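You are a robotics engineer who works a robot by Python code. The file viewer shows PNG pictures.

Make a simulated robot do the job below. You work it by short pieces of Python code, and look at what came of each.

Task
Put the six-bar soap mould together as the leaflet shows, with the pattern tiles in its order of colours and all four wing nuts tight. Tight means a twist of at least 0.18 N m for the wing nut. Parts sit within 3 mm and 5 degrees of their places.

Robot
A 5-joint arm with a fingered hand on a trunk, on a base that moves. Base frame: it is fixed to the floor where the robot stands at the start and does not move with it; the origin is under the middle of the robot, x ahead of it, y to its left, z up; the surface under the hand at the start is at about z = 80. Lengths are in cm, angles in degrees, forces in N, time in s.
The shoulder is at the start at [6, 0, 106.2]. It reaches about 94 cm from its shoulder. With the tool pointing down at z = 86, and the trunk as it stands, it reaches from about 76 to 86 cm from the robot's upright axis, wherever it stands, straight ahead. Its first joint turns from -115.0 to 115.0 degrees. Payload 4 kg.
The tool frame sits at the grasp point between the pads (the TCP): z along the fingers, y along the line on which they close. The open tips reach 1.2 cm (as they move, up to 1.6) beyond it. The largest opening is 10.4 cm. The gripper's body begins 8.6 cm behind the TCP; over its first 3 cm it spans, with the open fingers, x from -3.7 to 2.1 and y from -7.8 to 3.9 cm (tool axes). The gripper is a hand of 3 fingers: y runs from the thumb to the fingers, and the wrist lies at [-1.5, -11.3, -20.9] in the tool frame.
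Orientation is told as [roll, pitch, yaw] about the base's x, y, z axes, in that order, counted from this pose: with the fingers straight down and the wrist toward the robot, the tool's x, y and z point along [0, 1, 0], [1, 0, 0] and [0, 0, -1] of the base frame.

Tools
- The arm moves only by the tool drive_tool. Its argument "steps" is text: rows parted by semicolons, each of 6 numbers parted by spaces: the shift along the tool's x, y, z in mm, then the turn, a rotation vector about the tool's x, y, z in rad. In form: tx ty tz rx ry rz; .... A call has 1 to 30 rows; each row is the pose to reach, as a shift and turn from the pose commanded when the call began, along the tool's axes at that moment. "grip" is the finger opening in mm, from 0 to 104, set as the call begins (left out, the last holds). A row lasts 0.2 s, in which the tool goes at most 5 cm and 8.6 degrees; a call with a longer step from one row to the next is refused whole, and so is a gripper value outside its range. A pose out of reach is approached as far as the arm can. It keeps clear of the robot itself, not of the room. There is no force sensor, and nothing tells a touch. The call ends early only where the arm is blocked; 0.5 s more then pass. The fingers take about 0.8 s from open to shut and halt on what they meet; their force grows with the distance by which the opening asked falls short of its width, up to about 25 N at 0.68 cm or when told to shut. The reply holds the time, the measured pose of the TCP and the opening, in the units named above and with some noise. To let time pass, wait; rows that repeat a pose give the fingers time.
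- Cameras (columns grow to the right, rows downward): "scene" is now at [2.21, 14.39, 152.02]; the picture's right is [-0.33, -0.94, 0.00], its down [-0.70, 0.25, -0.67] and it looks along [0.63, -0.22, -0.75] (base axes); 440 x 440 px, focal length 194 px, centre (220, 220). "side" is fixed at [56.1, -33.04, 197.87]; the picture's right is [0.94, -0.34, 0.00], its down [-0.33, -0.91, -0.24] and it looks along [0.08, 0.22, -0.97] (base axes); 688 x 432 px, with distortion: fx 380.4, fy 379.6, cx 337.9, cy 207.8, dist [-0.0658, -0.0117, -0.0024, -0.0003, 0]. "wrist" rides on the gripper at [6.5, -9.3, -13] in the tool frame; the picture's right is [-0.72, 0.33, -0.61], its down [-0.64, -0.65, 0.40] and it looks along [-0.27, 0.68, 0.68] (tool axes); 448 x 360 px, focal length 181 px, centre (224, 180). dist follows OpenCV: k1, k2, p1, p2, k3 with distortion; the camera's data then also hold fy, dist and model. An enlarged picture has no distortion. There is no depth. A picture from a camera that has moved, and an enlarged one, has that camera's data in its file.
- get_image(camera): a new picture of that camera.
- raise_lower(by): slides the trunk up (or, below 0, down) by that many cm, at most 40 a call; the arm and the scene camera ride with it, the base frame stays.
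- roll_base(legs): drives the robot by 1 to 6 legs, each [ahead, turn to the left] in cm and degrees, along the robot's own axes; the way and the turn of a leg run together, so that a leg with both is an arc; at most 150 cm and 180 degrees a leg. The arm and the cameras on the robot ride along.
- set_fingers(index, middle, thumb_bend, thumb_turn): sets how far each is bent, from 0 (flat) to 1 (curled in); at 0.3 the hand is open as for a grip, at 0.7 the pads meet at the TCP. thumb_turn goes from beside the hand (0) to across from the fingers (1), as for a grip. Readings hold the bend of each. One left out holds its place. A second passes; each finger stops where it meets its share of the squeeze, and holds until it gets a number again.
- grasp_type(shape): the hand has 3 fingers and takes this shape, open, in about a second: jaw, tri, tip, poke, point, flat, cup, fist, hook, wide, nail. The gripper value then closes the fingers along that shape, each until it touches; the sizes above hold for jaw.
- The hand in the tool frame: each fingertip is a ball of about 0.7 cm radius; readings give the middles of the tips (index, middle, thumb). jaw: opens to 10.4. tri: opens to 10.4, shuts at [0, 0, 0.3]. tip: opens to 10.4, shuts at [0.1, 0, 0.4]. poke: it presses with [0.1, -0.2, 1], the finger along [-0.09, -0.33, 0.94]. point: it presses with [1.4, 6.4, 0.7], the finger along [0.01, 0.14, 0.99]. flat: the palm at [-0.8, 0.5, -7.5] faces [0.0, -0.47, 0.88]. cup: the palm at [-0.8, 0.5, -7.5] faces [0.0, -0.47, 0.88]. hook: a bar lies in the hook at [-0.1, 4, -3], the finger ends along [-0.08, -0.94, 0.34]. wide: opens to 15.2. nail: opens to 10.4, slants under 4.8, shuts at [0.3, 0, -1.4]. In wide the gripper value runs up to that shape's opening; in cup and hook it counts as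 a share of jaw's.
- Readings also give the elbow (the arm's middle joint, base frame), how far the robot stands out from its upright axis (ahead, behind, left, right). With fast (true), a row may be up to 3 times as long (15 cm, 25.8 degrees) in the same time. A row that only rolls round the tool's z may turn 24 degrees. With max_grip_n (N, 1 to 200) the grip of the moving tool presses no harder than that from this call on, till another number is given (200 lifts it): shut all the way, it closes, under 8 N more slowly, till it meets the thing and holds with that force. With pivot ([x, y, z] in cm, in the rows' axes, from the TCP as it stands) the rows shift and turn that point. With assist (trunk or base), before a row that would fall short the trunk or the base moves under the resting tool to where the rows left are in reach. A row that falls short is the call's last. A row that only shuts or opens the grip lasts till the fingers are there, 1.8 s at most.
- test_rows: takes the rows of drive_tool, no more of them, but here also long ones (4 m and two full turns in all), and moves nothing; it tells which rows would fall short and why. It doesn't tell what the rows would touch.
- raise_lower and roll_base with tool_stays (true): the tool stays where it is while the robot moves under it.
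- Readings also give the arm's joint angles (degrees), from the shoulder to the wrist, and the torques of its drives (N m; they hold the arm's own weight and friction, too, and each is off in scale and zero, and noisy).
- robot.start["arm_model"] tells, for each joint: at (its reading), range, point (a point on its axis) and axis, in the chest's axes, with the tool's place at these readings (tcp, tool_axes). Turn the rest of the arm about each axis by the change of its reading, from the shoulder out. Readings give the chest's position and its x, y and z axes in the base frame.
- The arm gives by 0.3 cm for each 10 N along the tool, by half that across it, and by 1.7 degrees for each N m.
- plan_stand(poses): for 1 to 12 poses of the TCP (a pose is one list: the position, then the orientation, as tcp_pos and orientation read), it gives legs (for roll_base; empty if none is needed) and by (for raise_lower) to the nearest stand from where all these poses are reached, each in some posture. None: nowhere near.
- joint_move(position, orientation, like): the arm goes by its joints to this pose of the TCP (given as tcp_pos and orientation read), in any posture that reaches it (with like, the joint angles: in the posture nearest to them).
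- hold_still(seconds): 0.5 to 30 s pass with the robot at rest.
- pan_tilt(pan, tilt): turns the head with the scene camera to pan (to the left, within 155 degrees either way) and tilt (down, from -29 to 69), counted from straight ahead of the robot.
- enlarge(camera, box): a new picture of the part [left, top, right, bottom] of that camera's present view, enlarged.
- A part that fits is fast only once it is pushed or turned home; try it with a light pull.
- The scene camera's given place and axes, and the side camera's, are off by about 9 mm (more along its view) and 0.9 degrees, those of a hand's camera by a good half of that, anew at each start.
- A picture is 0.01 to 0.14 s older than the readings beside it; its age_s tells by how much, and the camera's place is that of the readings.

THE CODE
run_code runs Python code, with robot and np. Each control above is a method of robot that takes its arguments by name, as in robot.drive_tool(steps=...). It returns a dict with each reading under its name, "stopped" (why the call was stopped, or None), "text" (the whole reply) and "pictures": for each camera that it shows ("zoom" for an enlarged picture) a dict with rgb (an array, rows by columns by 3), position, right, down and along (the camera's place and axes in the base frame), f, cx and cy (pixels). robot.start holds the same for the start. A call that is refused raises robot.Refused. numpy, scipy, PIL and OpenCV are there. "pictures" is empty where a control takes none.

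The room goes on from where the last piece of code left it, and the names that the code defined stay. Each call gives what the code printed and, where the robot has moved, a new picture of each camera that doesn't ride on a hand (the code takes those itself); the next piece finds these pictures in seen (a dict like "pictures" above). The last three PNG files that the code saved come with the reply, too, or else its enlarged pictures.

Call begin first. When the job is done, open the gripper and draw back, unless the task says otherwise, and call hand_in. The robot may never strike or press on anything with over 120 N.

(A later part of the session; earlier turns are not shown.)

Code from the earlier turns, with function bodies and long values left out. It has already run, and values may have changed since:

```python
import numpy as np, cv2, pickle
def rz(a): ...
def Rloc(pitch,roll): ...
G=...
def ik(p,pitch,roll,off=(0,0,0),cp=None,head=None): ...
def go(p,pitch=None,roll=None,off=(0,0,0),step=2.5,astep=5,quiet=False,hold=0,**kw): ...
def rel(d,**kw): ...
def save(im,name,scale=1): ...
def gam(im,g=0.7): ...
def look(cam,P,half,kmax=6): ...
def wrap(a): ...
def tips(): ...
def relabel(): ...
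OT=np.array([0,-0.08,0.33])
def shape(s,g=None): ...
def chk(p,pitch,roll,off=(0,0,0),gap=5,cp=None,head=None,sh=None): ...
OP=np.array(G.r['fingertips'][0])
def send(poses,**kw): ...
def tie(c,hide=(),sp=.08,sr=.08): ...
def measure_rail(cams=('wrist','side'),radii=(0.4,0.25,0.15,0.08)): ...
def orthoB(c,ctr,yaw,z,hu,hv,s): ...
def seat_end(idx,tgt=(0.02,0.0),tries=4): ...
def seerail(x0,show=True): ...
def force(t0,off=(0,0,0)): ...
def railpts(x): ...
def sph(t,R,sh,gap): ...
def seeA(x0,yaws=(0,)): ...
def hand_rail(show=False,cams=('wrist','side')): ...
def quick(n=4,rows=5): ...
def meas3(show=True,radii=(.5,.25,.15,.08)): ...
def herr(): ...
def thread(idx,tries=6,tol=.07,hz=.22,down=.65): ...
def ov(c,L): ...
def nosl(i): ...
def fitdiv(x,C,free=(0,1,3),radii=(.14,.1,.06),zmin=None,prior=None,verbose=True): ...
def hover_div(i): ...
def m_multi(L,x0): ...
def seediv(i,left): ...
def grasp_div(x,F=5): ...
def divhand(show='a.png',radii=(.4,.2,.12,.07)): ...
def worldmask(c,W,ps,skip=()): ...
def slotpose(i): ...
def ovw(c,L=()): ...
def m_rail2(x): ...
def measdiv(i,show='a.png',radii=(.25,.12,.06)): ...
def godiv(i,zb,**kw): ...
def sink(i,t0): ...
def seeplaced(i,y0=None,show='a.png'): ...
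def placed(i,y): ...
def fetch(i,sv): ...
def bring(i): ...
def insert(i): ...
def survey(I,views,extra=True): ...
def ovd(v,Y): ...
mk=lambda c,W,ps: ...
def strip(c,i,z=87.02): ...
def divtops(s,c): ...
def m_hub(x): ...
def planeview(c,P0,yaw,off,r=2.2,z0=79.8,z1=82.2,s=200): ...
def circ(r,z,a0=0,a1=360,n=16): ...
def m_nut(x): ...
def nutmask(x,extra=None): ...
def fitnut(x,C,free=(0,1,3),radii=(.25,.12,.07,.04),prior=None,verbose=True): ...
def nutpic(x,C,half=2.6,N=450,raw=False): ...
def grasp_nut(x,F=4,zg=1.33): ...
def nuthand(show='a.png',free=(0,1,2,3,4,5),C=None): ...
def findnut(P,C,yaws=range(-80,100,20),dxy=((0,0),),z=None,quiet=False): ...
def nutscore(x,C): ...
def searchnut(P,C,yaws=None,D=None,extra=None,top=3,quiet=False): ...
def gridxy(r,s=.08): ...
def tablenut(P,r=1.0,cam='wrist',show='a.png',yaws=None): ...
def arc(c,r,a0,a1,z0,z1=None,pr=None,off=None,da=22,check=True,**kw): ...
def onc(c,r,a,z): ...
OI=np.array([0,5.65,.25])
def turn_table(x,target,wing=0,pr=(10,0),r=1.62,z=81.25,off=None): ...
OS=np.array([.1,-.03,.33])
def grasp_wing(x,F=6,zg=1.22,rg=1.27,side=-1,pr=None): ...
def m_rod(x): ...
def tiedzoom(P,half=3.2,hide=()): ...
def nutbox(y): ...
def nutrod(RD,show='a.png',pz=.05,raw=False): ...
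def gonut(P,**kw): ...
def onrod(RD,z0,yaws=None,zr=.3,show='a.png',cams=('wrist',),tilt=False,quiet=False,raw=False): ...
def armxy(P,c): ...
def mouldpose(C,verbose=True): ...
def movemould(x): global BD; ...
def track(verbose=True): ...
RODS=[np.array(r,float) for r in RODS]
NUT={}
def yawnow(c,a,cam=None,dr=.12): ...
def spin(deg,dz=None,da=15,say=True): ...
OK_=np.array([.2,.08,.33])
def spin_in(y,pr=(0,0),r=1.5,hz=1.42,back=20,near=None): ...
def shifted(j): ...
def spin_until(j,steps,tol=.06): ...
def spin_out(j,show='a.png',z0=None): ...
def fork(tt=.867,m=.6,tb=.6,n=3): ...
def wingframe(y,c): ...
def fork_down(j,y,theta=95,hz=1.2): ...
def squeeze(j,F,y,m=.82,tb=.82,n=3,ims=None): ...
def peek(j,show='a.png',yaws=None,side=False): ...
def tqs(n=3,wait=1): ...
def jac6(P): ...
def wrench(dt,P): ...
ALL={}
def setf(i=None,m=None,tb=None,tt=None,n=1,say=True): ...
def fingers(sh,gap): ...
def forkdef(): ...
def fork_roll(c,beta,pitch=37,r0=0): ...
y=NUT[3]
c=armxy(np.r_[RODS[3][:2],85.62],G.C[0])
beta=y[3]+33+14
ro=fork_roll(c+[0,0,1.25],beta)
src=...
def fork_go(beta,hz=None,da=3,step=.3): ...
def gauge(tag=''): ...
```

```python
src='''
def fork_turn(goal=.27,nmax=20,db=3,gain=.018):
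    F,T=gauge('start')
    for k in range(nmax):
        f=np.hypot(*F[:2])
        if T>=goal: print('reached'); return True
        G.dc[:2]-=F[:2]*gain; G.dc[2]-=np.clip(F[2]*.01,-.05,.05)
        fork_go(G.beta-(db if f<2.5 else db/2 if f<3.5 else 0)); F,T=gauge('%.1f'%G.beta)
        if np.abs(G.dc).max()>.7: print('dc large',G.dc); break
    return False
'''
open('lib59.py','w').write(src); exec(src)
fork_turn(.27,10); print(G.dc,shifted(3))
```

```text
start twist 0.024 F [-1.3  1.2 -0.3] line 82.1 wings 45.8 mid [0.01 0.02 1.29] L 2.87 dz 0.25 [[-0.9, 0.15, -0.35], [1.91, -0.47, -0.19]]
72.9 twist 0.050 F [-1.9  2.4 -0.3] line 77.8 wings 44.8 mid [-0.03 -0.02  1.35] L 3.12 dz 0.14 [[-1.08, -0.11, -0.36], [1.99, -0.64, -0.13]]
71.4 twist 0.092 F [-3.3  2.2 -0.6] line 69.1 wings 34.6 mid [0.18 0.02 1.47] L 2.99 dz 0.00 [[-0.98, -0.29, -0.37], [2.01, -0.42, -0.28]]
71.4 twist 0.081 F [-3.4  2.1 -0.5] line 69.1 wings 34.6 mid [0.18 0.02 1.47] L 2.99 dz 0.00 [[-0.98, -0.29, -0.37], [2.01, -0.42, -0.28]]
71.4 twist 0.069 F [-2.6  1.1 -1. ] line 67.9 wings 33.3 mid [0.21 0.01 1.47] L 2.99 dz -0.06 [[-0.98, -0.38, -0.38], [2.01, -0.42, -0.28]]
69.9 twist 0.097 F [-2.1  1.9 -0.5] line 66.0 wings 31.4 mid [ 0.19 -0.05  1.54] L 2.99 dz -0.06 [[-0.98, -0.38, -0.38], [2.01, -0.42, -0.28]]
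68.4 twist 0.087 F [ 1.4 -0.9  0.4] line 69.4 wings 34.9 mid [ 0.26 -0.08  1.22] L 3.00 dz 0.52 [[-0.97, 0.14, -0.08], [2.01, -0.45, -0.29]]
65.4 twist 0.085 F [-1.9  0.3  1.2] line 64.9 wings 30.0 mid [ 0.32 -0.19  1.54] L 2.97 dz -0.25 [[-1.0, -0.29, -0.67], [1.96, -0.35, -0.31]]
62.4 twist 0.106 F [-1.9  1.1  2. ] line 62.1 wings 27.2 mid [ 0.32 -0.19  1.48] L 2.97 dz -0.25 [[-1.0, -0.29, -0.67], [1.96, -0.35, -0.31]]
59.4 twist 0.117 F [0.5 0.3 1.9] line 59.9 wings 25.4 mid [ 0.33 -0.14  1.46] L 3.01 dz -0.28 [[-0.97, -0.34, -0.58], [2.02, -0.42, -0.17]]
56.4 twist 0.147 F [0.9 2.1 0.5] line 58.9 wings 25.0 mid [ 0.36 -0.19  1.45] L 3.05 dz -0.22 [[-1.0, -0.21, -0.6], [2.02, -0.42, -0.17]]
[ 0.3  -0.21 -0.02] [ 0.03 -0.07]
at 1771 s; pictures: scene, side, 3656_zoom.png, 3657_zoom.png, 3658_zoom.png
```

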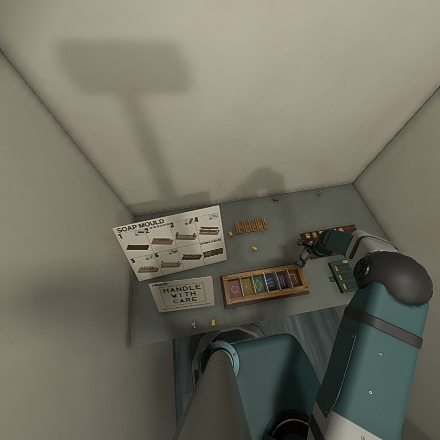

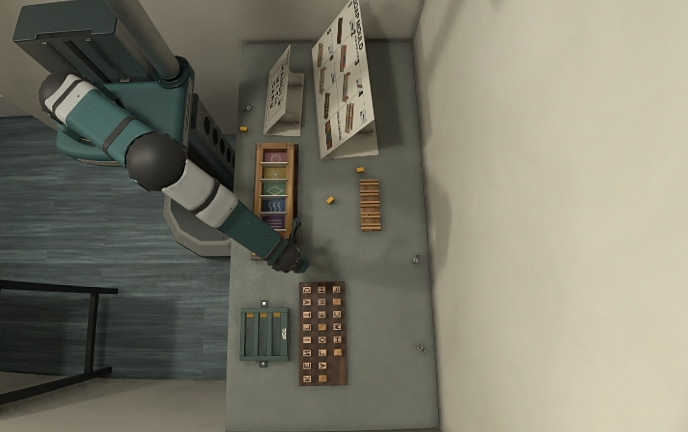

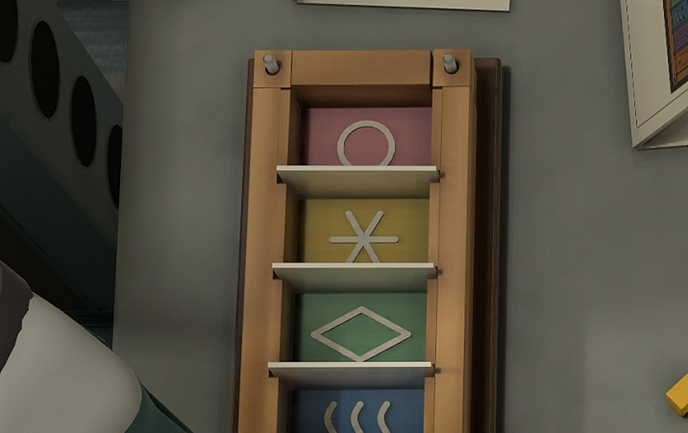

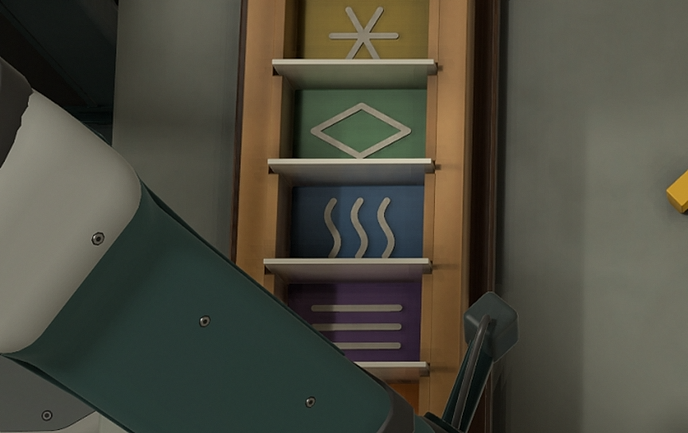

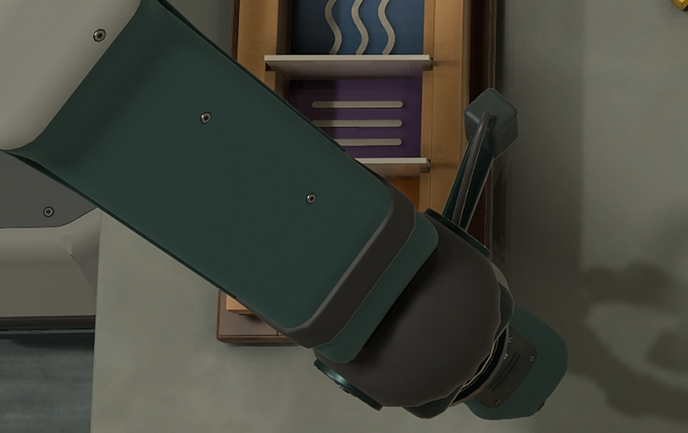

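```python
G.dc[2]-=.15
fork_turn(.27,10); print(G.dc,shifted(3)); save(gam(look('scene',c+[0,0,1.5],7)['rgb'],.6),'a.png')
```

```text
start twist 0.154 F [0.9 2.1 0.5] line 58.9 wings 25.0 mid [ 0.36 -0.19  1.45] L 3.05 dz -0.22 [[-1.0, -0.21, -0.6], [2.02, -0.42, -0.17]]
53.4 twist 0.156 F [-0.5  2.1 -1.3] line 55.0 wings 21.1 mid [ 0.31 -0.19  1.45] L 3.04 dz -0.39 [[-1.0, -0.36, -0.7], [2.02, -0.42, -0.17]]
50.4 twist 0.141 F [ 0.1  0.3 -4.3] line 55.4 wings 20.2 mid [ 0.41 -0.18  1.21] L 2.95 dz 0.41 [[-0.98, 0.12, -0.13], [1.92, -0.54, -0.14]]
47.4 twist 0.108 F [-1.2  1.4 -2.8] line 54.3 wings 18.6 mid [ 0.36 -0.12  1.25] L 2.92 dz 0.50 [[-0.97, 0.11, -0.06], [1.88, -0.69, -0.08]]
44.4 twist 0.119 F [-1.6  0.6 -3.2] line 55.7 wings 21.3 mid [ 0.39 -0.2   1.45] L 3.01 dz 0.41 [[-0.98, 0.1, -0.29], [1.9, -0.84, -0.1]]
41.4 twist 0.150 F [-2.1  3.5  2.2] line 50.9 wings 18.9 mid [ 0.26 -0.12  1.34] L 3.21 dz 0.20 [[-1.05, -0.12, -0.41], [2.05, -0.9, -0.07]]
41.4 twist 0.167 F [-0.5  3.3  2.2] line 51.2 wings 19.4 mid [ 0.29 -0.2   1.39] L 3.22 dz 0.15 [[-1.06, -0.13, -0.46], [2.05, -0.9, -0.07]]
39.9 twist 0.169 F [-1.9  2.4  2.3] line 50.0 wings 19.4 mid [ 0.22 -0.18  1.35] L 3.35 dz 0.16 [[-1.06, -0.13, -0.46], [2.16, -0.95, -0.04]]
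38.4 twist 0.136 F [1.  1.2 2.8] line 49.3 wings 19.6 mid [ 0.28 -0.24  1.48] L 3.43 dz 0.13 [[-1.13, -0.1, -0.52], [2.16, -0.95, -0.04]]
35.4 twist 0.158 F [0.3 1.9 1.6] line 43.8 wings 12.4 mid [ 0.25 -0.12  1.59] L 3.26 dz 0.22 [[-1.09, -0.34, -0.48], [2.08, -1.08, -0.2]]
32.4 twist 0.165 F [1.5 2.4 2.3] line 40.5 wings 9.1 mid [ 0.31 -0.2   1.64] L 3.26 dz 0.22 [[-1.09, -0.34, -0.48], [2.08, -1.08, -0.2]]
[ 0.4  -0.55 -0.17] [ 0.03 -0.05]
at 1791 s; pictures: scene, side, a.png
```

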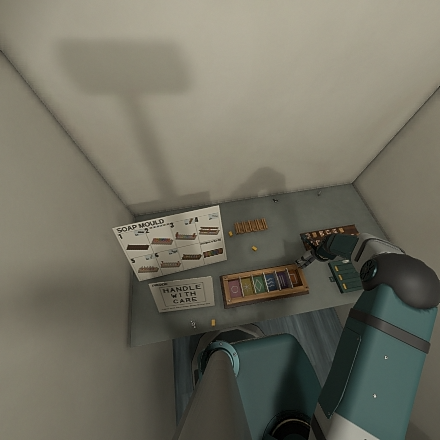

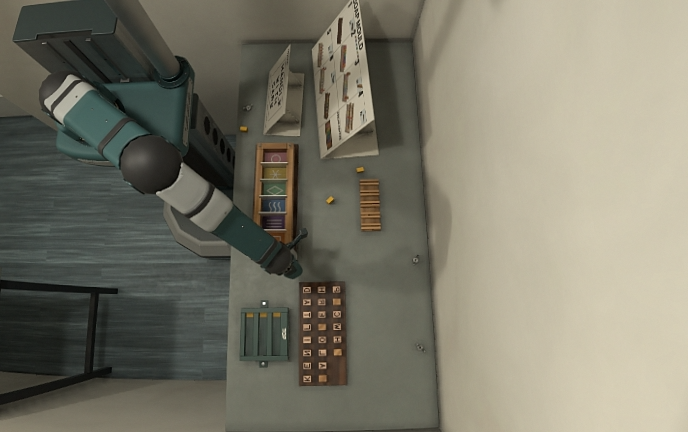

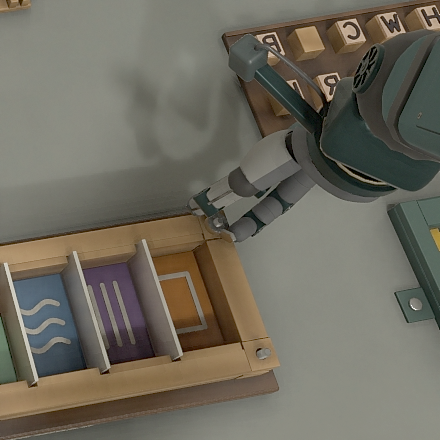

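```python
src='''
def fork_turn(goal=.27,nmax=20,db=4,gain=.016):
    F,T=gauge('start')
    for k in range(nmax):
        f=np.hypot(*F[:2])
        if T>=goal: print('reached'); return True
        G.dc[:2]-=F[:2]*gain; h=(tips()[1:,2]-G.c[2]).mean(); G.dc[2]-=np.clip((h-1.3)*.3+F[2]*.008,-.07,.07)
        fork_go(G.beta-(db if f<2.8 else db/2 if f<3.8 else 0)); F,T=gauge('%.1f'%G.beta)
        if np.abs(G.dc).max()>1.2: print('dc large',G.dc); break
    return False
'''
open('lib59.py','w').write(src); exec(src)
fork_turn(.26,8); print(G.dc,shifted(3)); save(gam(look('scene',c+[0,0,1.5],7)['rgb'],.6),'a.png')
```

```text
start twist 0.176 F [1.5 2.5 2.2] line 40.5 wings 9.1 mid [ 0.24 -0.15  1.53] L 3.26 dz 0.22 [[-1.09, -0.34, -0.48], [2.08, -1.08, -0.2]]
30.4 twist 0.124 F [ 0.5 -0.6 -3.9] line 43.6 wings 11.0 mid [ 0.22 -0.14  1.24] L 3.16 dz 0.48 [[-1.03, -0.02, -0.18], [1.96, -1.12, 0.05]]
26.4 twist 0.144 F [ 0.1 -0.1  1.3] line 36.8 wings 6.9 mid [ 0.27 -0.11  1.33] L 3.41 dz 0.33 [[-1.13, -0.16, -0.43], [2.15, -1.1, -0.13]]
22.4 twist 0.147 F [ 2.  -0.  -0.6] line 33.4 wings 2.5 mid [ 0.36 -0.19  1.37] L 3.31 dz 0.26 [[-1.03, -0.21, -0.48], [2.15, -1.1, -0.13]]
18.4 twist 0.181 F [ 1.2  0.1 -0.8] line 31.4 wings 0.5 mid [ 0.31 -0.19  1.42] L 3.31 dz 0.24 [[-1.03, -0.21, -0.48], [2.11, -1.19, -0.04]]
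14.4 twist 0.201 F [ 2.   1.9 -0.6] line 28.7 wings -1.1 mid [ 0.26 -0.2   1.43] L 3.43 dz 0.21 [[-1.12, -0.14, -0.57], [2.11, -1.19, -0.04]]
10.4 twist 0.197 F [ 4.9  3.8 -3.3] line 24.5 wings -7.7 mid [ 0.23 -0.27  1.32] L 3.18 dz 0.49 [[-1.03, -0.07, -0.21], [1.97, -1.22, 0.04]]
10.4 twist 0.207 F [ 2.9  3.4 -2.8] line 24.4 wings -7.8 mid [ 0.18 -0.37  1.36] L 3.18 dz 0.50 [[-1.03, -0.07, -0.21], [1.97, -1.22, 0.04]]
10.4 twist 0.209 F [ 2.3  2.  -2.6] line 24.5 wings -7.8 mid [ 0.19 -0.36  1.35] L 3.18 dz 0.50 [[-1.03, -0.07, -0.21], [1.97, -1.22, 0.04]]
[ 0.16 -0.72 -0.27] [ 0.04 -0.05]
at 1808 s; pictures: scene, side, a.png
```

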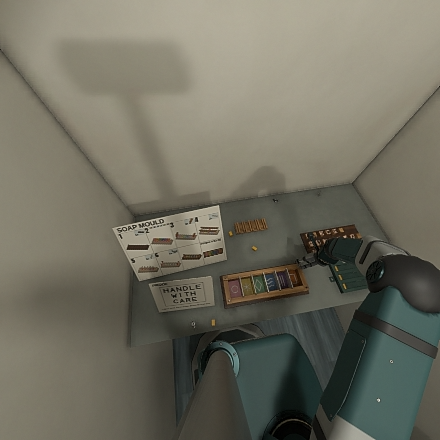

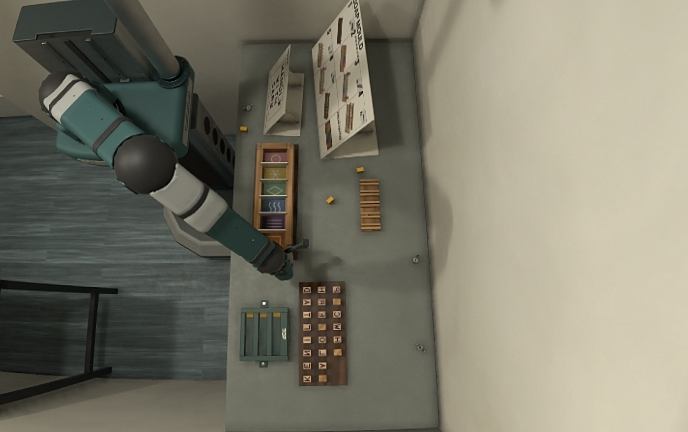

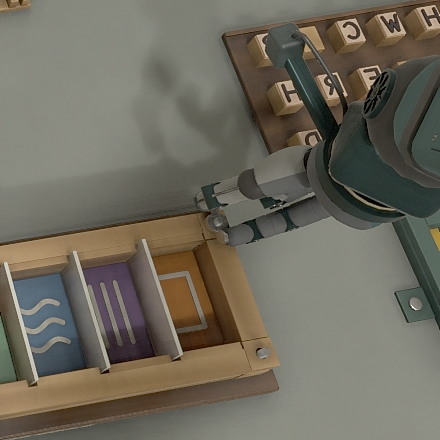

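```python
fork_turn(.26,8); print(G.dc,shifted(3)); tL=tqs(5); qL=G.q.copy(); bL=G.beta; dcL=G.dc.copy(); save(gam(look('scene',c+[0,0,1.5],7)['rgb'],.6),'a.png')
```

```text
start twist 0.187 F [ 2.3  1.8 -2.6] line 24.5 wings -7.8 mid [ 0.19 -0.36  1.35] L 3.18 dz 0.50 [[-1.03, -0.07, -0.21], [1.97, -1.22, 0.04]]
8.4 twist 0.246 F [ 1.2  2.1 -2.9] line 22.9 wings -9.4 mid [ 0.15 -0.36  1.32] L 3.18 dz 0.50 [[-1.03, -0.07, -0.21], [1.97, -1.22, 0.04]]
4.4 twist 0.253 F [ 1.   2.  -3.6] line 19.8 wings -11.9 mid [ 0.23 -0.39  1.42] L 3.24 dz 0.61 [[-1.03, -0.07, -0.21], [2.0, -1.34, 0.0]]
0.4 twist 0.059 F [-4.1  4.7 -4.7] line -13.4 wings -53.4 mid [-0.06 -1.38  1.16] L 2.65 dz -0.18 [[-1.04, -0.07, -0.44], [1.58, 0.33, -0.51]]
0.4 twist -0.006 F [-0.3  3.2 -3.5] line -12.7 wings -50.6 mid [-0.05 -1.37  1.11] L 2.77 dz -0.13 [[-1.06, -0.04, -0.4], [1.69, 0.33, -0.5]]
-1.6 twist 0.011 F [-0.7  1.9 -2.3] line -10.5 wings -38.5 mid [ 0.46 -1.12  1.32] L 3.62 dz 0.13 [[-1.07, -0.19, -0.31], [2.55, -0.11, -0.52]]
-5.6 twist 0.007 F [-0.6  1.8 -2.8] line -14.7 wings -46.5 mid [ 0.28 -1.32  1.33] L 3.23 dz 0.10 [[-1.06, -0.08, -0.39], [2.16, 0.02, -0.57]]
-9.6 twist 0.058 F [ 0.   2.8 -3.3] line -14.1 wings -51.2 mid [ 0.11 -1.16  1.33] L 2.82 dz 0.29 [[-1.08, -0.04, -0.24], [1.74, -0.25, -0.43]]
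-11.6 twist 0.001 F [-0.2 -0.  -1.7] line -14.1 wings -52.4 mid [ 0.19 -1.05  1.29] L 2.74 dz -0.02 [[-0.99, -0.09, -0.38], [1.75, -0.19, -0.27]]
[ 0.17 -1.05 -0.07] [0.15 0.09]
at 1835 s; pictures: scene, side, a.png
```

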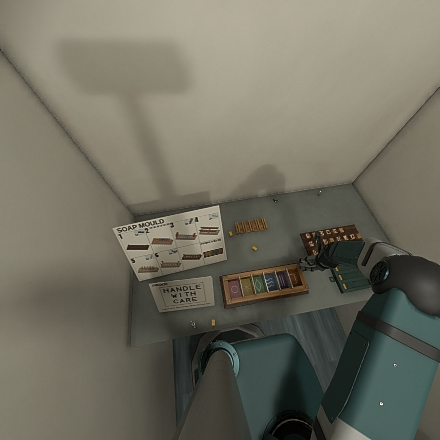

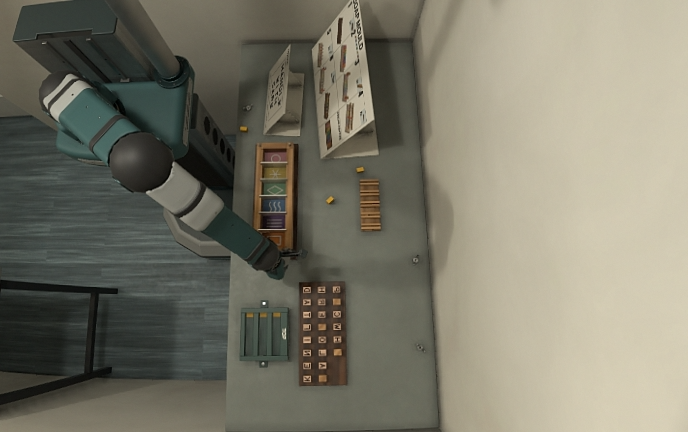

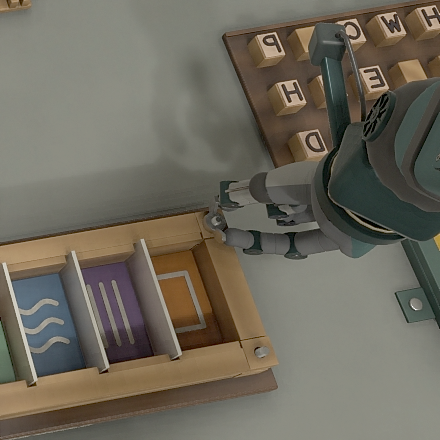

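```python
G.dc[1]-=.3; fork_go(G.beta); gauge('free')
rel([0,0,4],step=.8,quiet=True); gauge('up'); rel([0,0,3],quiet=True); G.minclear=.3
go(RODS[3]+[0,-4,7],0,0,quiet=True); shape('tip',100)
az=ik(RODS[3],0,0)[3]; go(RODS[3]+rz(az)@np.array([-1,-4.2,3.8]),0,0,quiet=True); track(); G.RD=RODS[3]
y=onrod(G.RD,85.65,zr=.06,show='a.png',raw=True); NUT[3]=y
```

```text
free twist 0.012 F [-0.3  0.1 -1.6] line -14.2 wings -52.5 mid [ 0.13 -1.35  1.22] L 2.74 dz -0.02 [[-0.99, -0.09, -0.38], [1.75, -0.19, -0.27]]
up twist -0.025 F [ 0.2 -0.4 -2.3] line -14.2 wings -52.5 mid [ 0.19 -1.35  5.26] L 2.74 dz -0.02 [[-0.99, -0.09, -0.38], [1.75, -0.19, -0.27]]
mould step [0.07 0.07 0.25] total [-0.65 -0.1  -2.44]
 tie wrist [ 0.01 -0.12 -0.06 -0.01]
search: score 3.08, best other yaw 1.40
nut: foot over wall -0.03 yaw -10.3 off [ 0.01 -0.02] tilt  1847.7
at 1848 s; pictures: scene, side, a.png
```

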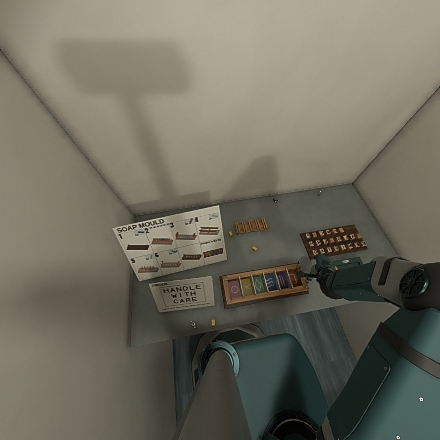

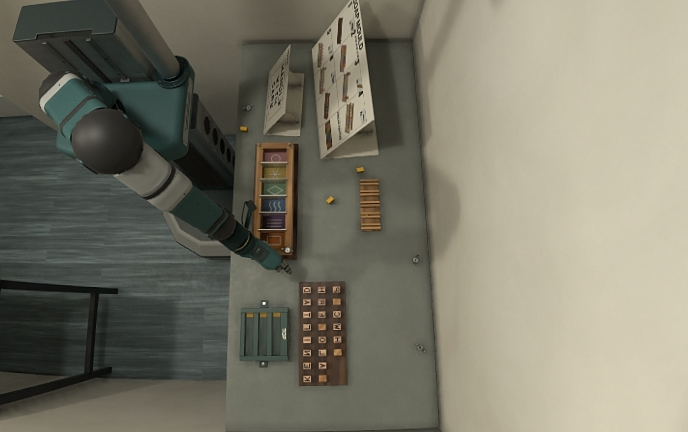

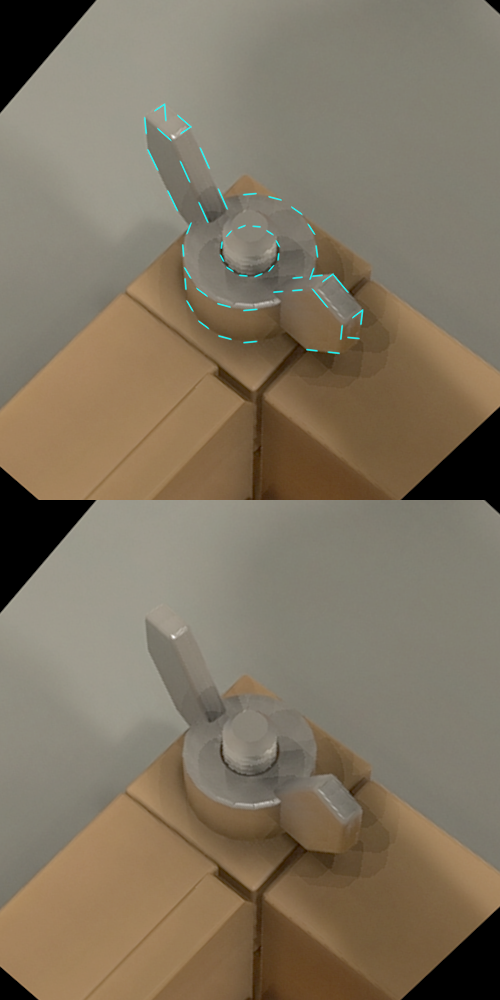

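```python
src='''
def fork_make(m=.74,tb=.735,tt=.855):
    send([G.cmd],max_grip_n=200); setf(1.0,.62,.62,tt,n=2,say=False); setf(1.0,m,tb,tt,say=False); send([G.cmd]*14); forkdef(); print(G.r['bend'],G.r['fingertips'],'d',np.round(G.d,2),'dz %.2f'%(Rloc(37,0)@G.d)[2])
def fork_in(j,y,hz=1.2,r0=0):
    G.c=c=armxy(np.r_[RODS[j][:2],85.62],G.C[0]); G.dc=np.zeros(3); forkdef(); L=np.hypot(*(Rloc(37,0)@G.d)[:2]); beta=y[3]+np.degrees(np.arcsin(1.7/L))+14
    ros=[(abs(wrap(fork_roll(c,beta+k*180)-r0)),k) for k in(0,1)]; beta+=180*min(ros)[1]; ro=wrap(fork_roll(c+[0,0,hz],beta)); print('beta %.0f roll %.0f'%(beta,ro))
    G.minclear=.3; go(c+[0,0,8],37,ro,G.OF,quiet=True,astep=7); go(c+[0,0,3.5],37,ro,G.OF,quiet=True); relabel(); forkdef(); G.minclear=-.2
    fork_go(beta,2.6); relabel(); fork_go(beta,2.5); print(wingframe(y,c)); G.t0=tqs(); fork_go(beta,hz); gauge('down'); print(wingframe(y,c)); G.t0=tqs(5); G.hist=[]
def fork_turn(goal=.27,nmax=20,db=4,gain=.016,hmax=1.4):
    F,T=gauge('start'); Tm=T
    for k in range(nmax):
        f=np.hypot(*F[:2]); Tm=max(T,Tm); G.hist.append((G.beta,T))
        if len(G.hist)>1 and min(T,G.hist[-2][1]+.02)>=goal: print('reached'); return True
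        if Tm>.12 and T<Tm*.4: print('slipped'); return False
        G.dc[:2]-=F[:2]*gain; H=tips()[1:,2]-G.c[2]; G.dc[2]-=np.clip(min(H.max()-hmax,H.min()-1.0)*.4,-.07,.07)
        fork_go(G.beta-(db if f<2.8 else db/2 if f<3.8 else 0)); F,T=gauge('%.1f'%G.beta)
        if np.abs(G.dc).max()>1.2: print('dc large',G.dc); break
    return False
'''
open('lib59.py','w').write(src); exec(src)
rel([0,0,4],quiet=True); fork_make(); fork_in(3,y,r0=30)
```

```text
[0.86, 0.74, 0.72, 0.9] [[0.41, -1.49, -2.93], [-1.13, -0.07, -0.33], [2.12, -0.4, 0.11]] d [ 3.25 -0.33  0.44] dz -0.15
beta 35 roll 27
[[1.15, 1.24, 2.67], [1.17, 1.1, 2.52]]
down twist 0.014 F [-0.2  0.1  0.2] line 34.9 wings 3.8 mid [ 0.04 -0.04  1.24] L 3.29 dz -0.15 [[-1.13, -0.07, -0.33], [2.12, -0.4, 0.11]]
[[1.11, 1.2, 1.31], [1.2, 1.14, 1.16]]
at 1872 s; pictures: scene, side
```

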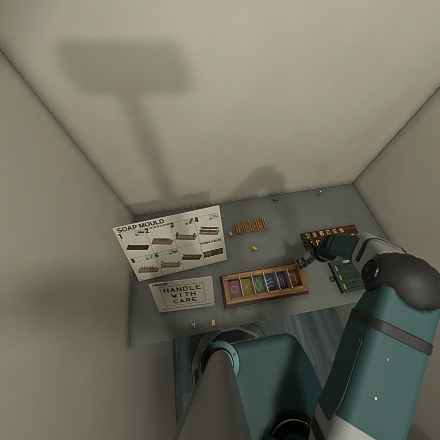

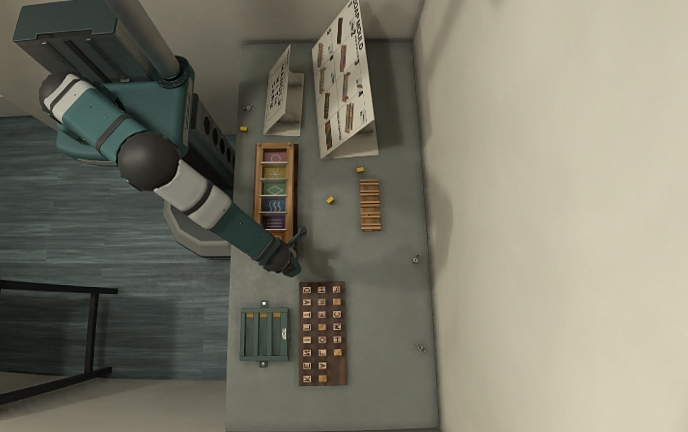

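```python
src='''
def fork_make(m=.74,tb=.735,tt=.87):
    send([G.cmd],max_grip_n=200)
    if G.r['shape']!='fingers' or G.r['bend'][0]<.97: setf(.5,.5,.35,tt,say=False); setf(1.0,.5,.35,tt,n=2,say=False)
    setf(1.0,.62,.62,tt,say=False); setf(1.0,m,tb,tt,say=False); send([G.cmd]*14); forkdef(); print(G.r['bend'],G.r['fingertips'],'d',np.round(G.d,2),'dz %.2f'%(Rloc(37,0)@G.d)[2])
'''
open('lib60.py','w').write(src); exec(src)
rel([0,0,3],step=.8,quiet=True); rel([0,0,6],quiet=True); fork_make()
```

```text
[1.0, 0.74, 0.8, 0.88] [[0.58, -0.43, -5.83], [-1.0, 0.03, -0.42], [1.71, 0.12, -0.22]] d [2.71 0.09 0.2 ] dz -0.21
at 1891 s; pictures: scene, side
```

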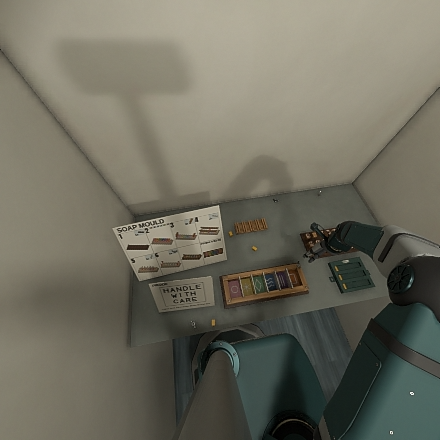

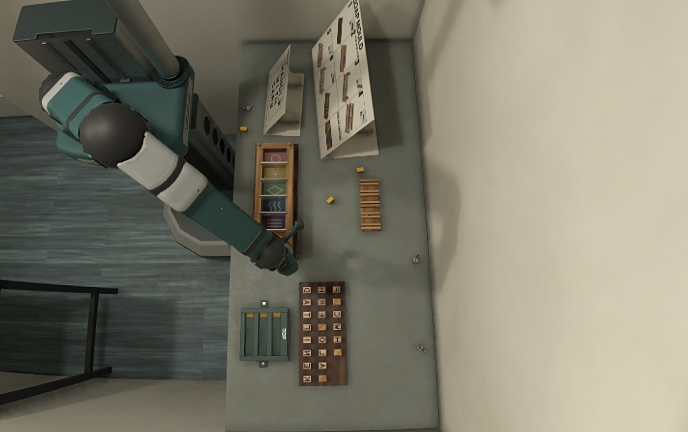

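```python
fork_make(tt=.855); fork_in(3,y,r0=30); fork_turn(.28,12); print(G.dc,shifted(3)); save(gam(look('scene',c+[0,0,1.5],7)['rgb'],.6),'a.png')
```

```text
[1.0, 0.74, 0.8, 0.87] [[0.58, -0.43, -5.83], [-1.04, -0.13, -0.34], [1.75, 0.16, -0.29]] d [2.79 0.29 0.05] dz -0.21
beta 41 roll 9
[[0.88, 1.18, 2.61], [0.86, 1.01, 2.39]]
down twist 0.005 F [-0.2 -0.2  0.2] line 41.2 wings 3.8 mid [-0.03 -0.08  1.15] L 2.80 dz -0.21 [[-1.04, -0.13, -0.34], [1.75, 0.16, -0.29]]
[[0.88, 1.17, 1.26], [0.86, 1.02, 1.05]]
start twist 0.002 F [-0.1 -0.   0.1] line 41.2 wings 3.8 mid [-0.03 -0.08  1.15] L 2.80 dz -0.21 [[-1.04, -0.13, -0.34], [1.75, 0.16, -0.29]]
37.1 twist -0.012 F [0.1 0.1 0.1] line 37.1 wings -0.3 mid [-0.02 -0.04  1.24] L 2.80 dz -0.22 [[-1.04, -0.13, -0.34], [1.75, 0.16, -0.29]]
33.1 twist 0.031 F [ 0.   0.8 -0.5] line 35.9 wings -2.5 mid [ 0.07 -0.07  1.31] L 2.74 dz -0.29 [[-0.99, -0.07, -0.48], [1.75, 0.16, -0.29]]
29.1 twist 0.064 F [-0.1  2.1 -0.6] line 34.8 wings -1.8 mid [-0.09  0.09  1.39] L 2.85 dz 0.09 [[-1.08, -0.23, -0.33], [1.77, -0.34, -0.36]]
25.1 twist 0.185 F [-2.5  6.2 -1.3] line 30.9 wings -8.8 mid [-0.05 -0.07  1.36] L 2.66 dz -0.00 [[-0.99, -0.29, -0.22], [1.67, -0.34, -0.18]]
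25.1 twist 0.169 F [-2.9  5.4 -1.4] line 32.2 wings -8.6 mid [ 0.01 -0.21  1.41] L 2.60 dz -0.07 [[-0.93, -0.28, -0.31], [1.67, -0.34, -0.18]]
25.1 twist 0.132 F [-1.4  3.5 -1.3] line 29.9 wings -10.2 mid [-0.03 -0.18  1.34] L 2.64 dz -0.15 [[-0.97, -0.41, -0.31], [1.67, -0.34, -0.18]]
23.1 twist 0.153 F [-0.7  3.4 -1.5] line 28.3 wings -9.4 mid [ 0.06 -0.14  1.44] L 2.78 dz 0.02 [[-0.97, -0.41, -0.31], [1.81, -0.46, -0.29]]
21.1 twist 0.168 F [ 0.3  3.5 -1.9] line 27.7 wings -8.6 mid [ 0.07 -0.12  1.42] L 2.87 dz 0.10 [[-0.97, -0.41, -0.31], [1.9, -0.56, -0.32]]
19.1 twist 0.175 F [ 0.6  2.8 -1.7] line 25.8 wings -10.5 mid [ 0.03 -0.23  1.44] L 2.87 dz 0.10 [[-0.97, -0.41, -0.31], [1.9, -0.56, -0.32]]
17.1 twist 0.019 F [-0.7 -2.1 -1.5] line 29.2 wings -6.3 mid [-0.03 -0.26  1.23] L 2.93 dz 0.20 [[-1.12, -0.03, -0.39], [1.78, -0.47, -0.3]]
slipped
[ 0.11 -0.44 -0.05] [0.01 0.  ]
at 1931 s; pictures: scene, side, a.png
```

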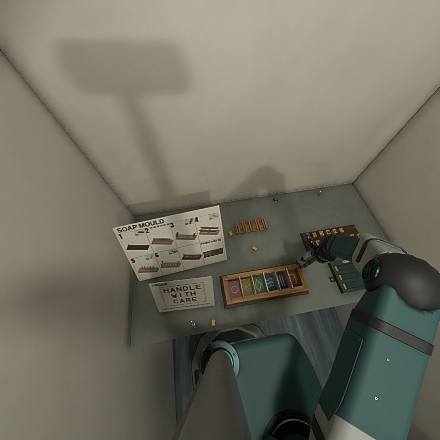

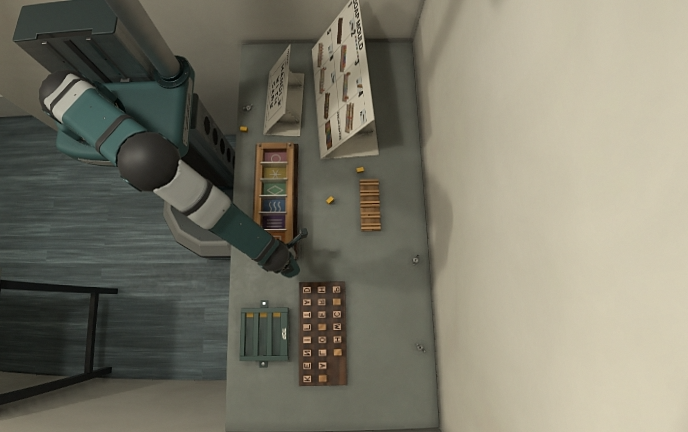

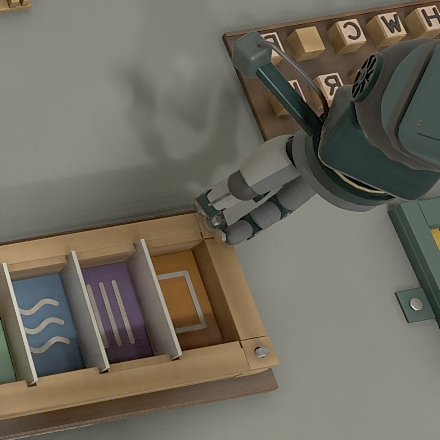

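```python
src='''
def fork_turn(goal=.27,nmax=20,db=4,gain=.016,hmax=1.4):
    F,T=gauge('start')
    for k in range(nmax):
        f=np.hypot(*F[:2]); G.hist.append((G.beta,T)); T_=tips()[1:]-G.c
        if len(G.hist)>1 and min(T,G.hist[-2][1]+.03)>=goal: print('reached'); return True
        if np.hypot(*T_.mean(0)[:2])>.85: print('slipped'); return False
        G.dc[:2]-=F[:2]*gain; H=T_[:,2]; G.dc[2]-=np.clip(min(H.max()-hmax,H.min()-1.0)*.4,-.07,.07)
        fork_go(G.beta-(db if f<2.8 else db/2 if f<3.8 else 0)); F,T=gauge('%.1f'%G.beta)
        if np.abs(G.dc).max()>1.2: print('dc large',G.dc); break
    return False
'''
open('lib61.py','w').write(src); exec(src)
fork_turn(.28,10); print(G.dc,shifted(3)); save(gam(look('scene',c+[0,0,1.5],7)['rgb'],.6),'a.png')
```

```text
start twist 0.021 F [-0.6 -2.  -1.4] line 29.2 wings -6.3 mid [-0.03 -0.25  1.24] L 2.93 dz 0.20 [[-1.12, -0.03, -0.39], [1.78, -0.47, -0.3]]
13.1 twist 0.143 F [ 1.   2.1 -0.3] line 28.3 wings -9.3 mid [-0.04 -0.17  1.24] L 2.79 dz 0.20 [[-0.98, -0.09, -0.31], [1.76, -0.62, -0.15]]
9.1 twist 0.206 F [2.6 2.3 1. ] line 23.3 wings -13.0 mid [-0.06 -0.13  1.32] L 2.87 dz 0.25 [[-1.04, -0.16, -0.25], [1.79, -0.69, -0.15]]
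7.1 twist 0.209 F [ 1.6  2.1 -0.3] line 23.3 wings -13.6 mid [-0.04 -0.21  1.37] L 2.83 dz 0.44 [[-0.96, -0.13, -0.25], [1.81, -0.86, -0.25]]
3.1 twist 0.158 F [ 2.6  0.9 -0.7] line 22.0 wings -14.4 mid [ 0.06 -0.18  1.28] L 2.86 dz 0.48 [[-0.85, -0.01, -0.26], [1.92, -0.87, -0.21]]
-0.9 twist 0.275 F [-3.1  3.9 -1.7] line 17.5 wings -17.8 mid [-0.06 -0.13  1.39] L 2.94 dz 0.31 [[-1.21, -0.24, -0.29], [1.65, -0.98, -0.11]]
-0.9 twist 0.247 F [-1.6  2.9 -2.7] line 17.4 wings -17.9 mid [-0.05 -0.26  1.38] L 2.94 dz 0.31 [[-1.21, -0.24, -0.29], [1.65, -0.98, -0.11]]
-2.9 twist 0.252 F [-0.   2.5 -3.7] line 15.2 wings -20.1 mid [-0.03 -0.21  1.35] L 2.94 dz 0.31 [[-1.21, -0.24, -0.29], [1.65, -0.98, -0.11]]
-6.9 twist 0.252 F [ 1.9  1.6 -4.2] line 16.6 wings -18.1 mid [ 0.05 -0.21  1.28] L 2.99 dz 0.38 [[-1.09, -0.14, -0.3], [1.74, -1.14, -0.02]]
-10.9 twist 0.279 F [ 1.1  2.  -4.6] line 13.1 wings -23.6 mid [-0.08 -0.21  1.34] L 2.84 dz 0.33 [[-1.1, -0.25, -0.33], [1.58, -1.21, -0.03]]
-14.9 twist 0.276 F [ 2.9  1.9 -4.9] line 10.6 wings -27.0 mid [-0.08 -0.29  1.31] L 2.79 dz 0.36 [[-1.02, -0.19, -0.34], [1.58, -1.21, -0.03]]
[ 0.02 -0.74 -0.32] [0.02 0.01]
at 1952 s; pictures: scene, side, a.png
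```

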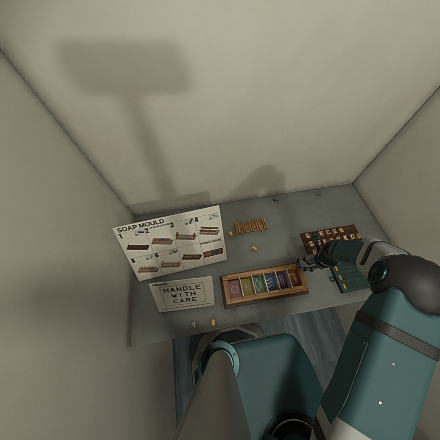

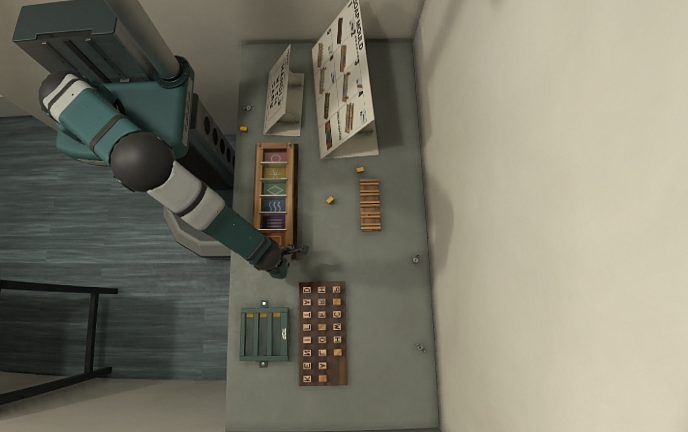

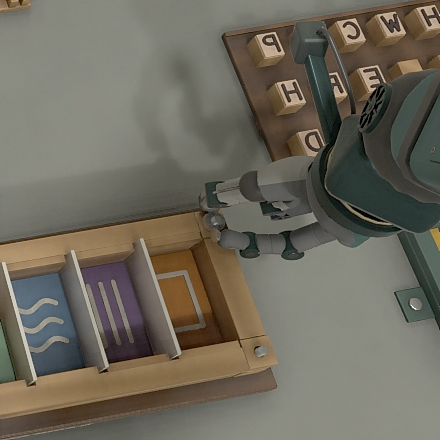

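```python
src='''
def fork_out(j,show='a.png',side=-1):
    T_=tips()[1:]-G.c; d=T_[1]-T_[0]; b=G.beta+wrap(np.degrees(np.arctan2(d[1],d[0]))-G.beta)+10; b0=G.beta; dc=G.dc.copy(); n=5
    for k in range(1,n+1): G.dc=dc*(1-k/n); fork_go(b0+(b-b0)*k/n)
    gauge('free'); rel([0,0,3],step=.7,quiet=True); rel([0,0,4],quiet=True); G.minclear=.3
    go(RODS[j]+[0,0,8],0,0,quiet=True,astep=7); shape('tip',100)
def peek2(j,show='a.png',z0=85.62,zr=.06,d=(-1,-4.2,3.8)):
    az=ik(RODS[j],0,0)[3]; go(RODS[j]+rz(az)@np.array(d),0,0,quiet=True); track(); G.RD=RODS[j]
    y=onrod(G.RD,z0,zr=zr,show=show); NUT[j]=y; return y
'''
open('lib62.py','w').write(src); exec(src)
fork_out(3); y=peek2(3)
```

```text
free twist 0.056 F [-0.2  0.7 -0.9] line 16.6 wings -19.7 mid [ 0.07 -0.29  1.04] L 2.87 dz 0.15 [[-1.09, 0.19, -0.19], [1.75, 0.43, -0.55]]
mould step [ 0.01  0.01 -0.01] total [-0.63 -0.09 -2.45]
 tie wrist [ 0.02 -0.11  0.22  0.01]
search: score 2.20, best other yaw 1.19
nut: foot over wall 0.13 yaw -23.2 off [-0.07 -0.02] tilt  1967.9
at 1968 s; pictures: scene, side, a.png
```

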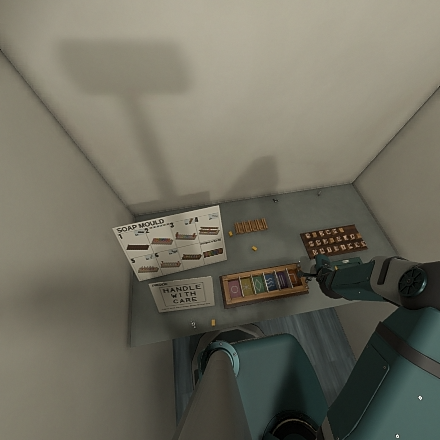

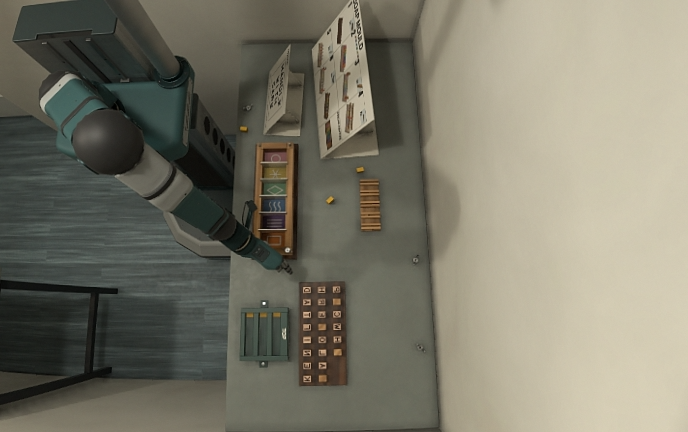

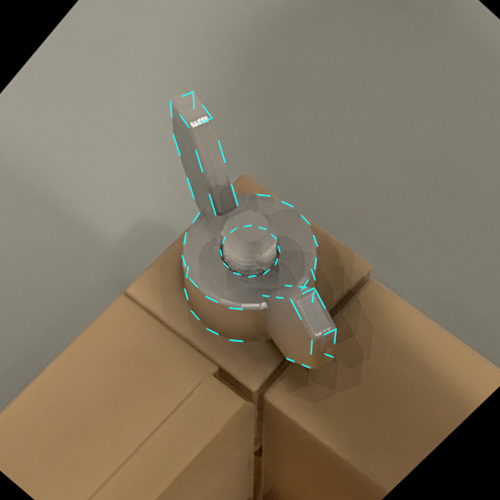

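```python
for k in ['turn_to','leg','swing','jmove','level','attach','objpose']:
    if k in ALL: print(ALL[k][1])
print(OP,OI,OS,OT,OK_)
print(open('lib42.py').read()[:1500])
go([52,0,100],0,0,quiet=True); go([55,5,113],0,0,quiet=True)
for P in([89.1,-2.5],[89,-28.4]):
    for vb in(-9,):
      for zc in (116,122):
        cp=np.array([14,vb,zc]); print(P,vb,zc); chk([P[0]+1.9,P[1],80.9],10,0,OP,cp=cp,head=-90,sh='point'); chk([P[0],P[1],81.3],-8,0,OS,gap=1.8,cp=cp,head=-90,sh='tip');chk([P[0],P[1],81.3],0,0,OS,gap=1.8,cp=cp,head=-90,sh='tip')
```

```text
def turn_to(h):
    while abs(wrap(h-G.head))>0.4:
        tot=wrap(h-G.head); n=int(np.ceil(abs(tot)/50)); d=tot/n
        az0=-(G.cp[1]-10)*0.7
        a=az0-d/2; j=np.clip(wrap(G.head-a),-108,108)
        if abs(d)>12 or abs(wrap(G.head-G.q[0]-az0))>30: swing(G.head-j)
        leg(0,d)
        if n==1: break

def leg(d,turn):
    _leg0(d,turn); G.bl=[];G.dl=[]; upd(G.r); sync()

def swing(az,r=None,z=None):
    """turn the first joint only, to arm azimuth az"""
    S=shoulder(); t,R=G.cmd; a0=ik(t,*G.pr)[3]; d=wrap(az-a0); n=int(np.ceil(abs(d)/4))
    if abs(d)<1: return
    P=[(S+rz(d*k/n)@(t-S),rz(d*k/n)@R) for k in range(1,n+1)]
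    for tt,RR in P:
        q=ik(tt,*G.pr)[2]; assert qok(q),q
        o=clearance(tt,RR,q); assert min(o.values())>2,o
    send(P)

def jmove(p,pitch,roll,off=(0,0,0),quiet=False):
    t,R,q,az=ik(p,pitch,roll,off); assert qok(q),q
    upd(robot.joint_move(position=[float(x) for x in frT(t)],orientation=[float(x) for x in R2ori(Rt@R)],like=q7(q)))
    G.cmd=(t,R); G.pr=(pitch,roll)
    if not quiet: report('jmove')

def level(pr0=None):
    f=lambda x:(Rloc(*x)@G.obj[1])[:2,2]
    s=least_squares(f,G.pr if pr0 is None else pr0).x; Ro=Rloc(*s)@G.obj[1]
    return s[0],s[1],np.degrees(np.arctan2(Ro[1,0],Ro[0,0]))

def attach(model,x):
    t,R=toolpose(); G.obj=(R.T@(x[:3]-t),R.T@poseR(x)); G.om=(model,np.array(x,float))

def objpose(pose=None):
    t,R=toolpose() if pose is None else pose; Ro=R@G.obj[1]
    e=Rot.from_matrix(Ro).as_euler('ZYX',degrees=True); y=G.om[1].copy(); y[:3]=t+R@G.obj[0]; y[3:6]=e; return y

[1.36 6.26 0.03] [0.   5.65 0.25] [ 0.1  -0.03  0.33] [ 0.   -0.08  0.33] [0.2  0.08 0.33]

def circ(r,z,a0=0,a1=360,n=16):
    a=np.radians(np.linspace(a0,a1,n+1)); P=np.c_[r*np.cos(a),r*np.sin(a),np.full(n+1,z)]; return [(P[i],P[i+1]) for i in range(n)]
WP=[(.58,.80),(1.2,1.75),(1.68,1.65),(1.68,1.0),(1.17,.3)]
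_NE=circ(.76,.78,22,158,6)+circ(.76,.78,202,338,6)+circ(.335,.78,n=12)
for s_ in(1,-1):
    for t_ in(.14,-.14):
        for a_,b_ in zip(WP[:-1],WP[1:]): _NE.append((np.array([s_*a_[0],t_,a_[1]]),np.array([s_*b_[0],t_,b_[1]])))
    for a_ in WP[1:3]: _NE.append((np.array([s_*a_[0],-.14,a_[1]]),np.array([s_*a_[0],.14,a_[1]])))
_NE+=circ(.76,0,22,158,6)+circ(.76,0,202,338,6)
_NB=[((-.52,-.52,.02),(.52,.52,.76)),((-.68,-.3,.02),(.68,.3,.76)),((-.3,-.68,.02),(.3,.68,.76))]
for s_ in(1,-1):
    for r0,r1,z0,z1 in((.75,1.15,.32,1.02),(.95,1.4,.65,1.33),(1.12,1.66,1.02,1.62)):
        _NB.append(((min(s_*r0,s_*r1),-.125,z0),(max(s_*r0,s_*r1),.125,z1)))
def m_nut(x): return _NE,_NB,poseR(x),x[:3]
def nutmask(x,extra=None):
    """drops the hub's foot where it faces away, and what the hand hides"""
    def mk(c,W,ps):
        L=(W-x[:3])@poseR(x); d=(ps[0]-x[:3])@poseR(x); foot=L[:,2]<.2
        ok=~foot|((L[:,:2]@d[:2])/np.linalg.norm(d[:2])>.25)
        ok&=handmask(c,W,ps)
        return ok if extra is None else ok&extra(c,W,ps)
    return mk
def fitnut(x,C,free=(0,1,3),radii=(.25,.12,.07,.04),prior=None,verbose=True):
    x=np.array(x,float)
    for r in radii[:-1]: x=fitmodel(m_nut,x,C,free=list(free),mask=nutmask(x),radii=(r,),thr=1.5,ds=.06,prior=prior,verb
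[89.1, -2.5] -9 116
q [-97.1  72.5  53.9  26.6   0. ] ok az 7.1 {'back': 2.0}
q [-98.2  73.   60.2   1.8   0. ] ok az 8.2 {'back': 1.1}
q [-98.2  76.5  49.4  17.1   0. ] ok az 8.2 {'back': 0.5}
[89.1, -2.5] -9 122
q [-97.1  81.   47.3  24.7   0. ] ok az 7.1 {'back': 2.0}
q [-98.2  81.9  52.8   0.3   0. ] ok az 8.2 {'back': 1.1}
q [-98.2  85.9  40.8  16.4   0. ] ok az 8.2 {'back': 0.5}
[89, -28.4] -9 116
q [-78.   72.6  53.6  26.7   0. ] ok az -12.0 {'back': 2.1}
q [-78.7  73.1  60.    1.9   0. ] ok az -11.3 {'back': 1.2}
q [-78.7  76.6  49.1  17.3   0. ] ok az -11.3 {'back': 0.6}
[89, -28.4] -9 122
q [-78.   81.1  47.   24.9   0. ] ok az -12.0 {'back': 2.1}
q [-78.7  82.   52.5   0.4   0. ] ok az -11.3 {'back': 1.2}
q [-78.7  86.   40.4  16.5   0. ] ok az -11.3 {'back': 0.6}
at 1971 s; pictures: scene, side
```

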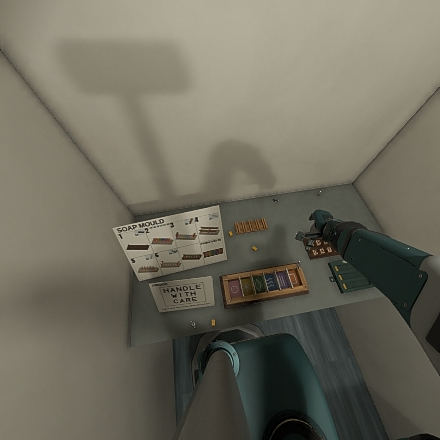

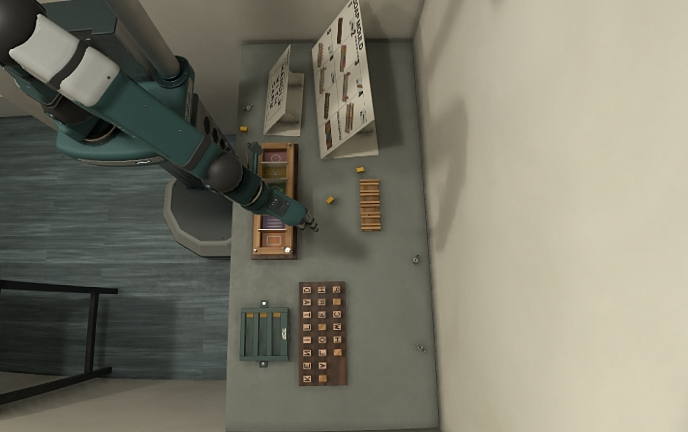

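```python
for P,vb in(([89.1,-2.5],3),([89,-28.4],-13)):
    for zc in (112,116):
        cp=np.array([8.1,vb,zc]); print(P,vb,zc); chk([P[0]+1.9,P[1],80.9],10,0,OP,cp=cp,head=-90,sh='point'); chk([P[0]+1.9,P[1],80.9],0,0,OP,cp=cp,head=-90,sh='point'); chk([P[0]-10,P[1],81.3],0,0,OS,gap=1.8,cp=cp,head=-90,sh='tip')
print(G.cp,G.head,ALL['qok'][1])
```

```text
[89.1, -2.5] 3 112
q [-88.4  84.9  22.   46.1   0. ] ok az -1.6 {'back': 2.0}
q [-88.4  73.2  50.1  19.6   0. ] ok az -1.6 {'back': 2.2}
q [-89.1  61.9  72.4   8.6   0. ] ok az -0.9 {}
[89.1, -2.5] 3 116
out of reach
q [-88.4  78.6  46.2  18.2   0. ] ok az -1.6 {'back': 2.2}
q [-89.1  66.9  69.9   6.2   0. ] ok az -0.9 {}
[89, -28.4] -13 112
out of reach
q [-81.5  74.3  47.9  20.8   0. ] ok az -8.5 {'back': 2.3}
q [-81.1  62.7  70.7   9.5   0. ] ok az -8.9 {}
[89, -28.4] -13 116
out of reach
q [-81.5  79.8  43.8  19.4   0. ] ok az -8.5 {'back': 2.3}
q [-81.1  67.7  68.2   7.1   0. ] ok az -8.9 {}
[  8.02  34.62 128.06] -89.96672325644995 def qok(q,m=1.0): return bool(np.all(np.isfinite(q)) and np.all(q>QR[:,0]+m) and np.all(q<QR[:,1]-m))
at 1971 s; pictures: none, as the robot has not moved
```

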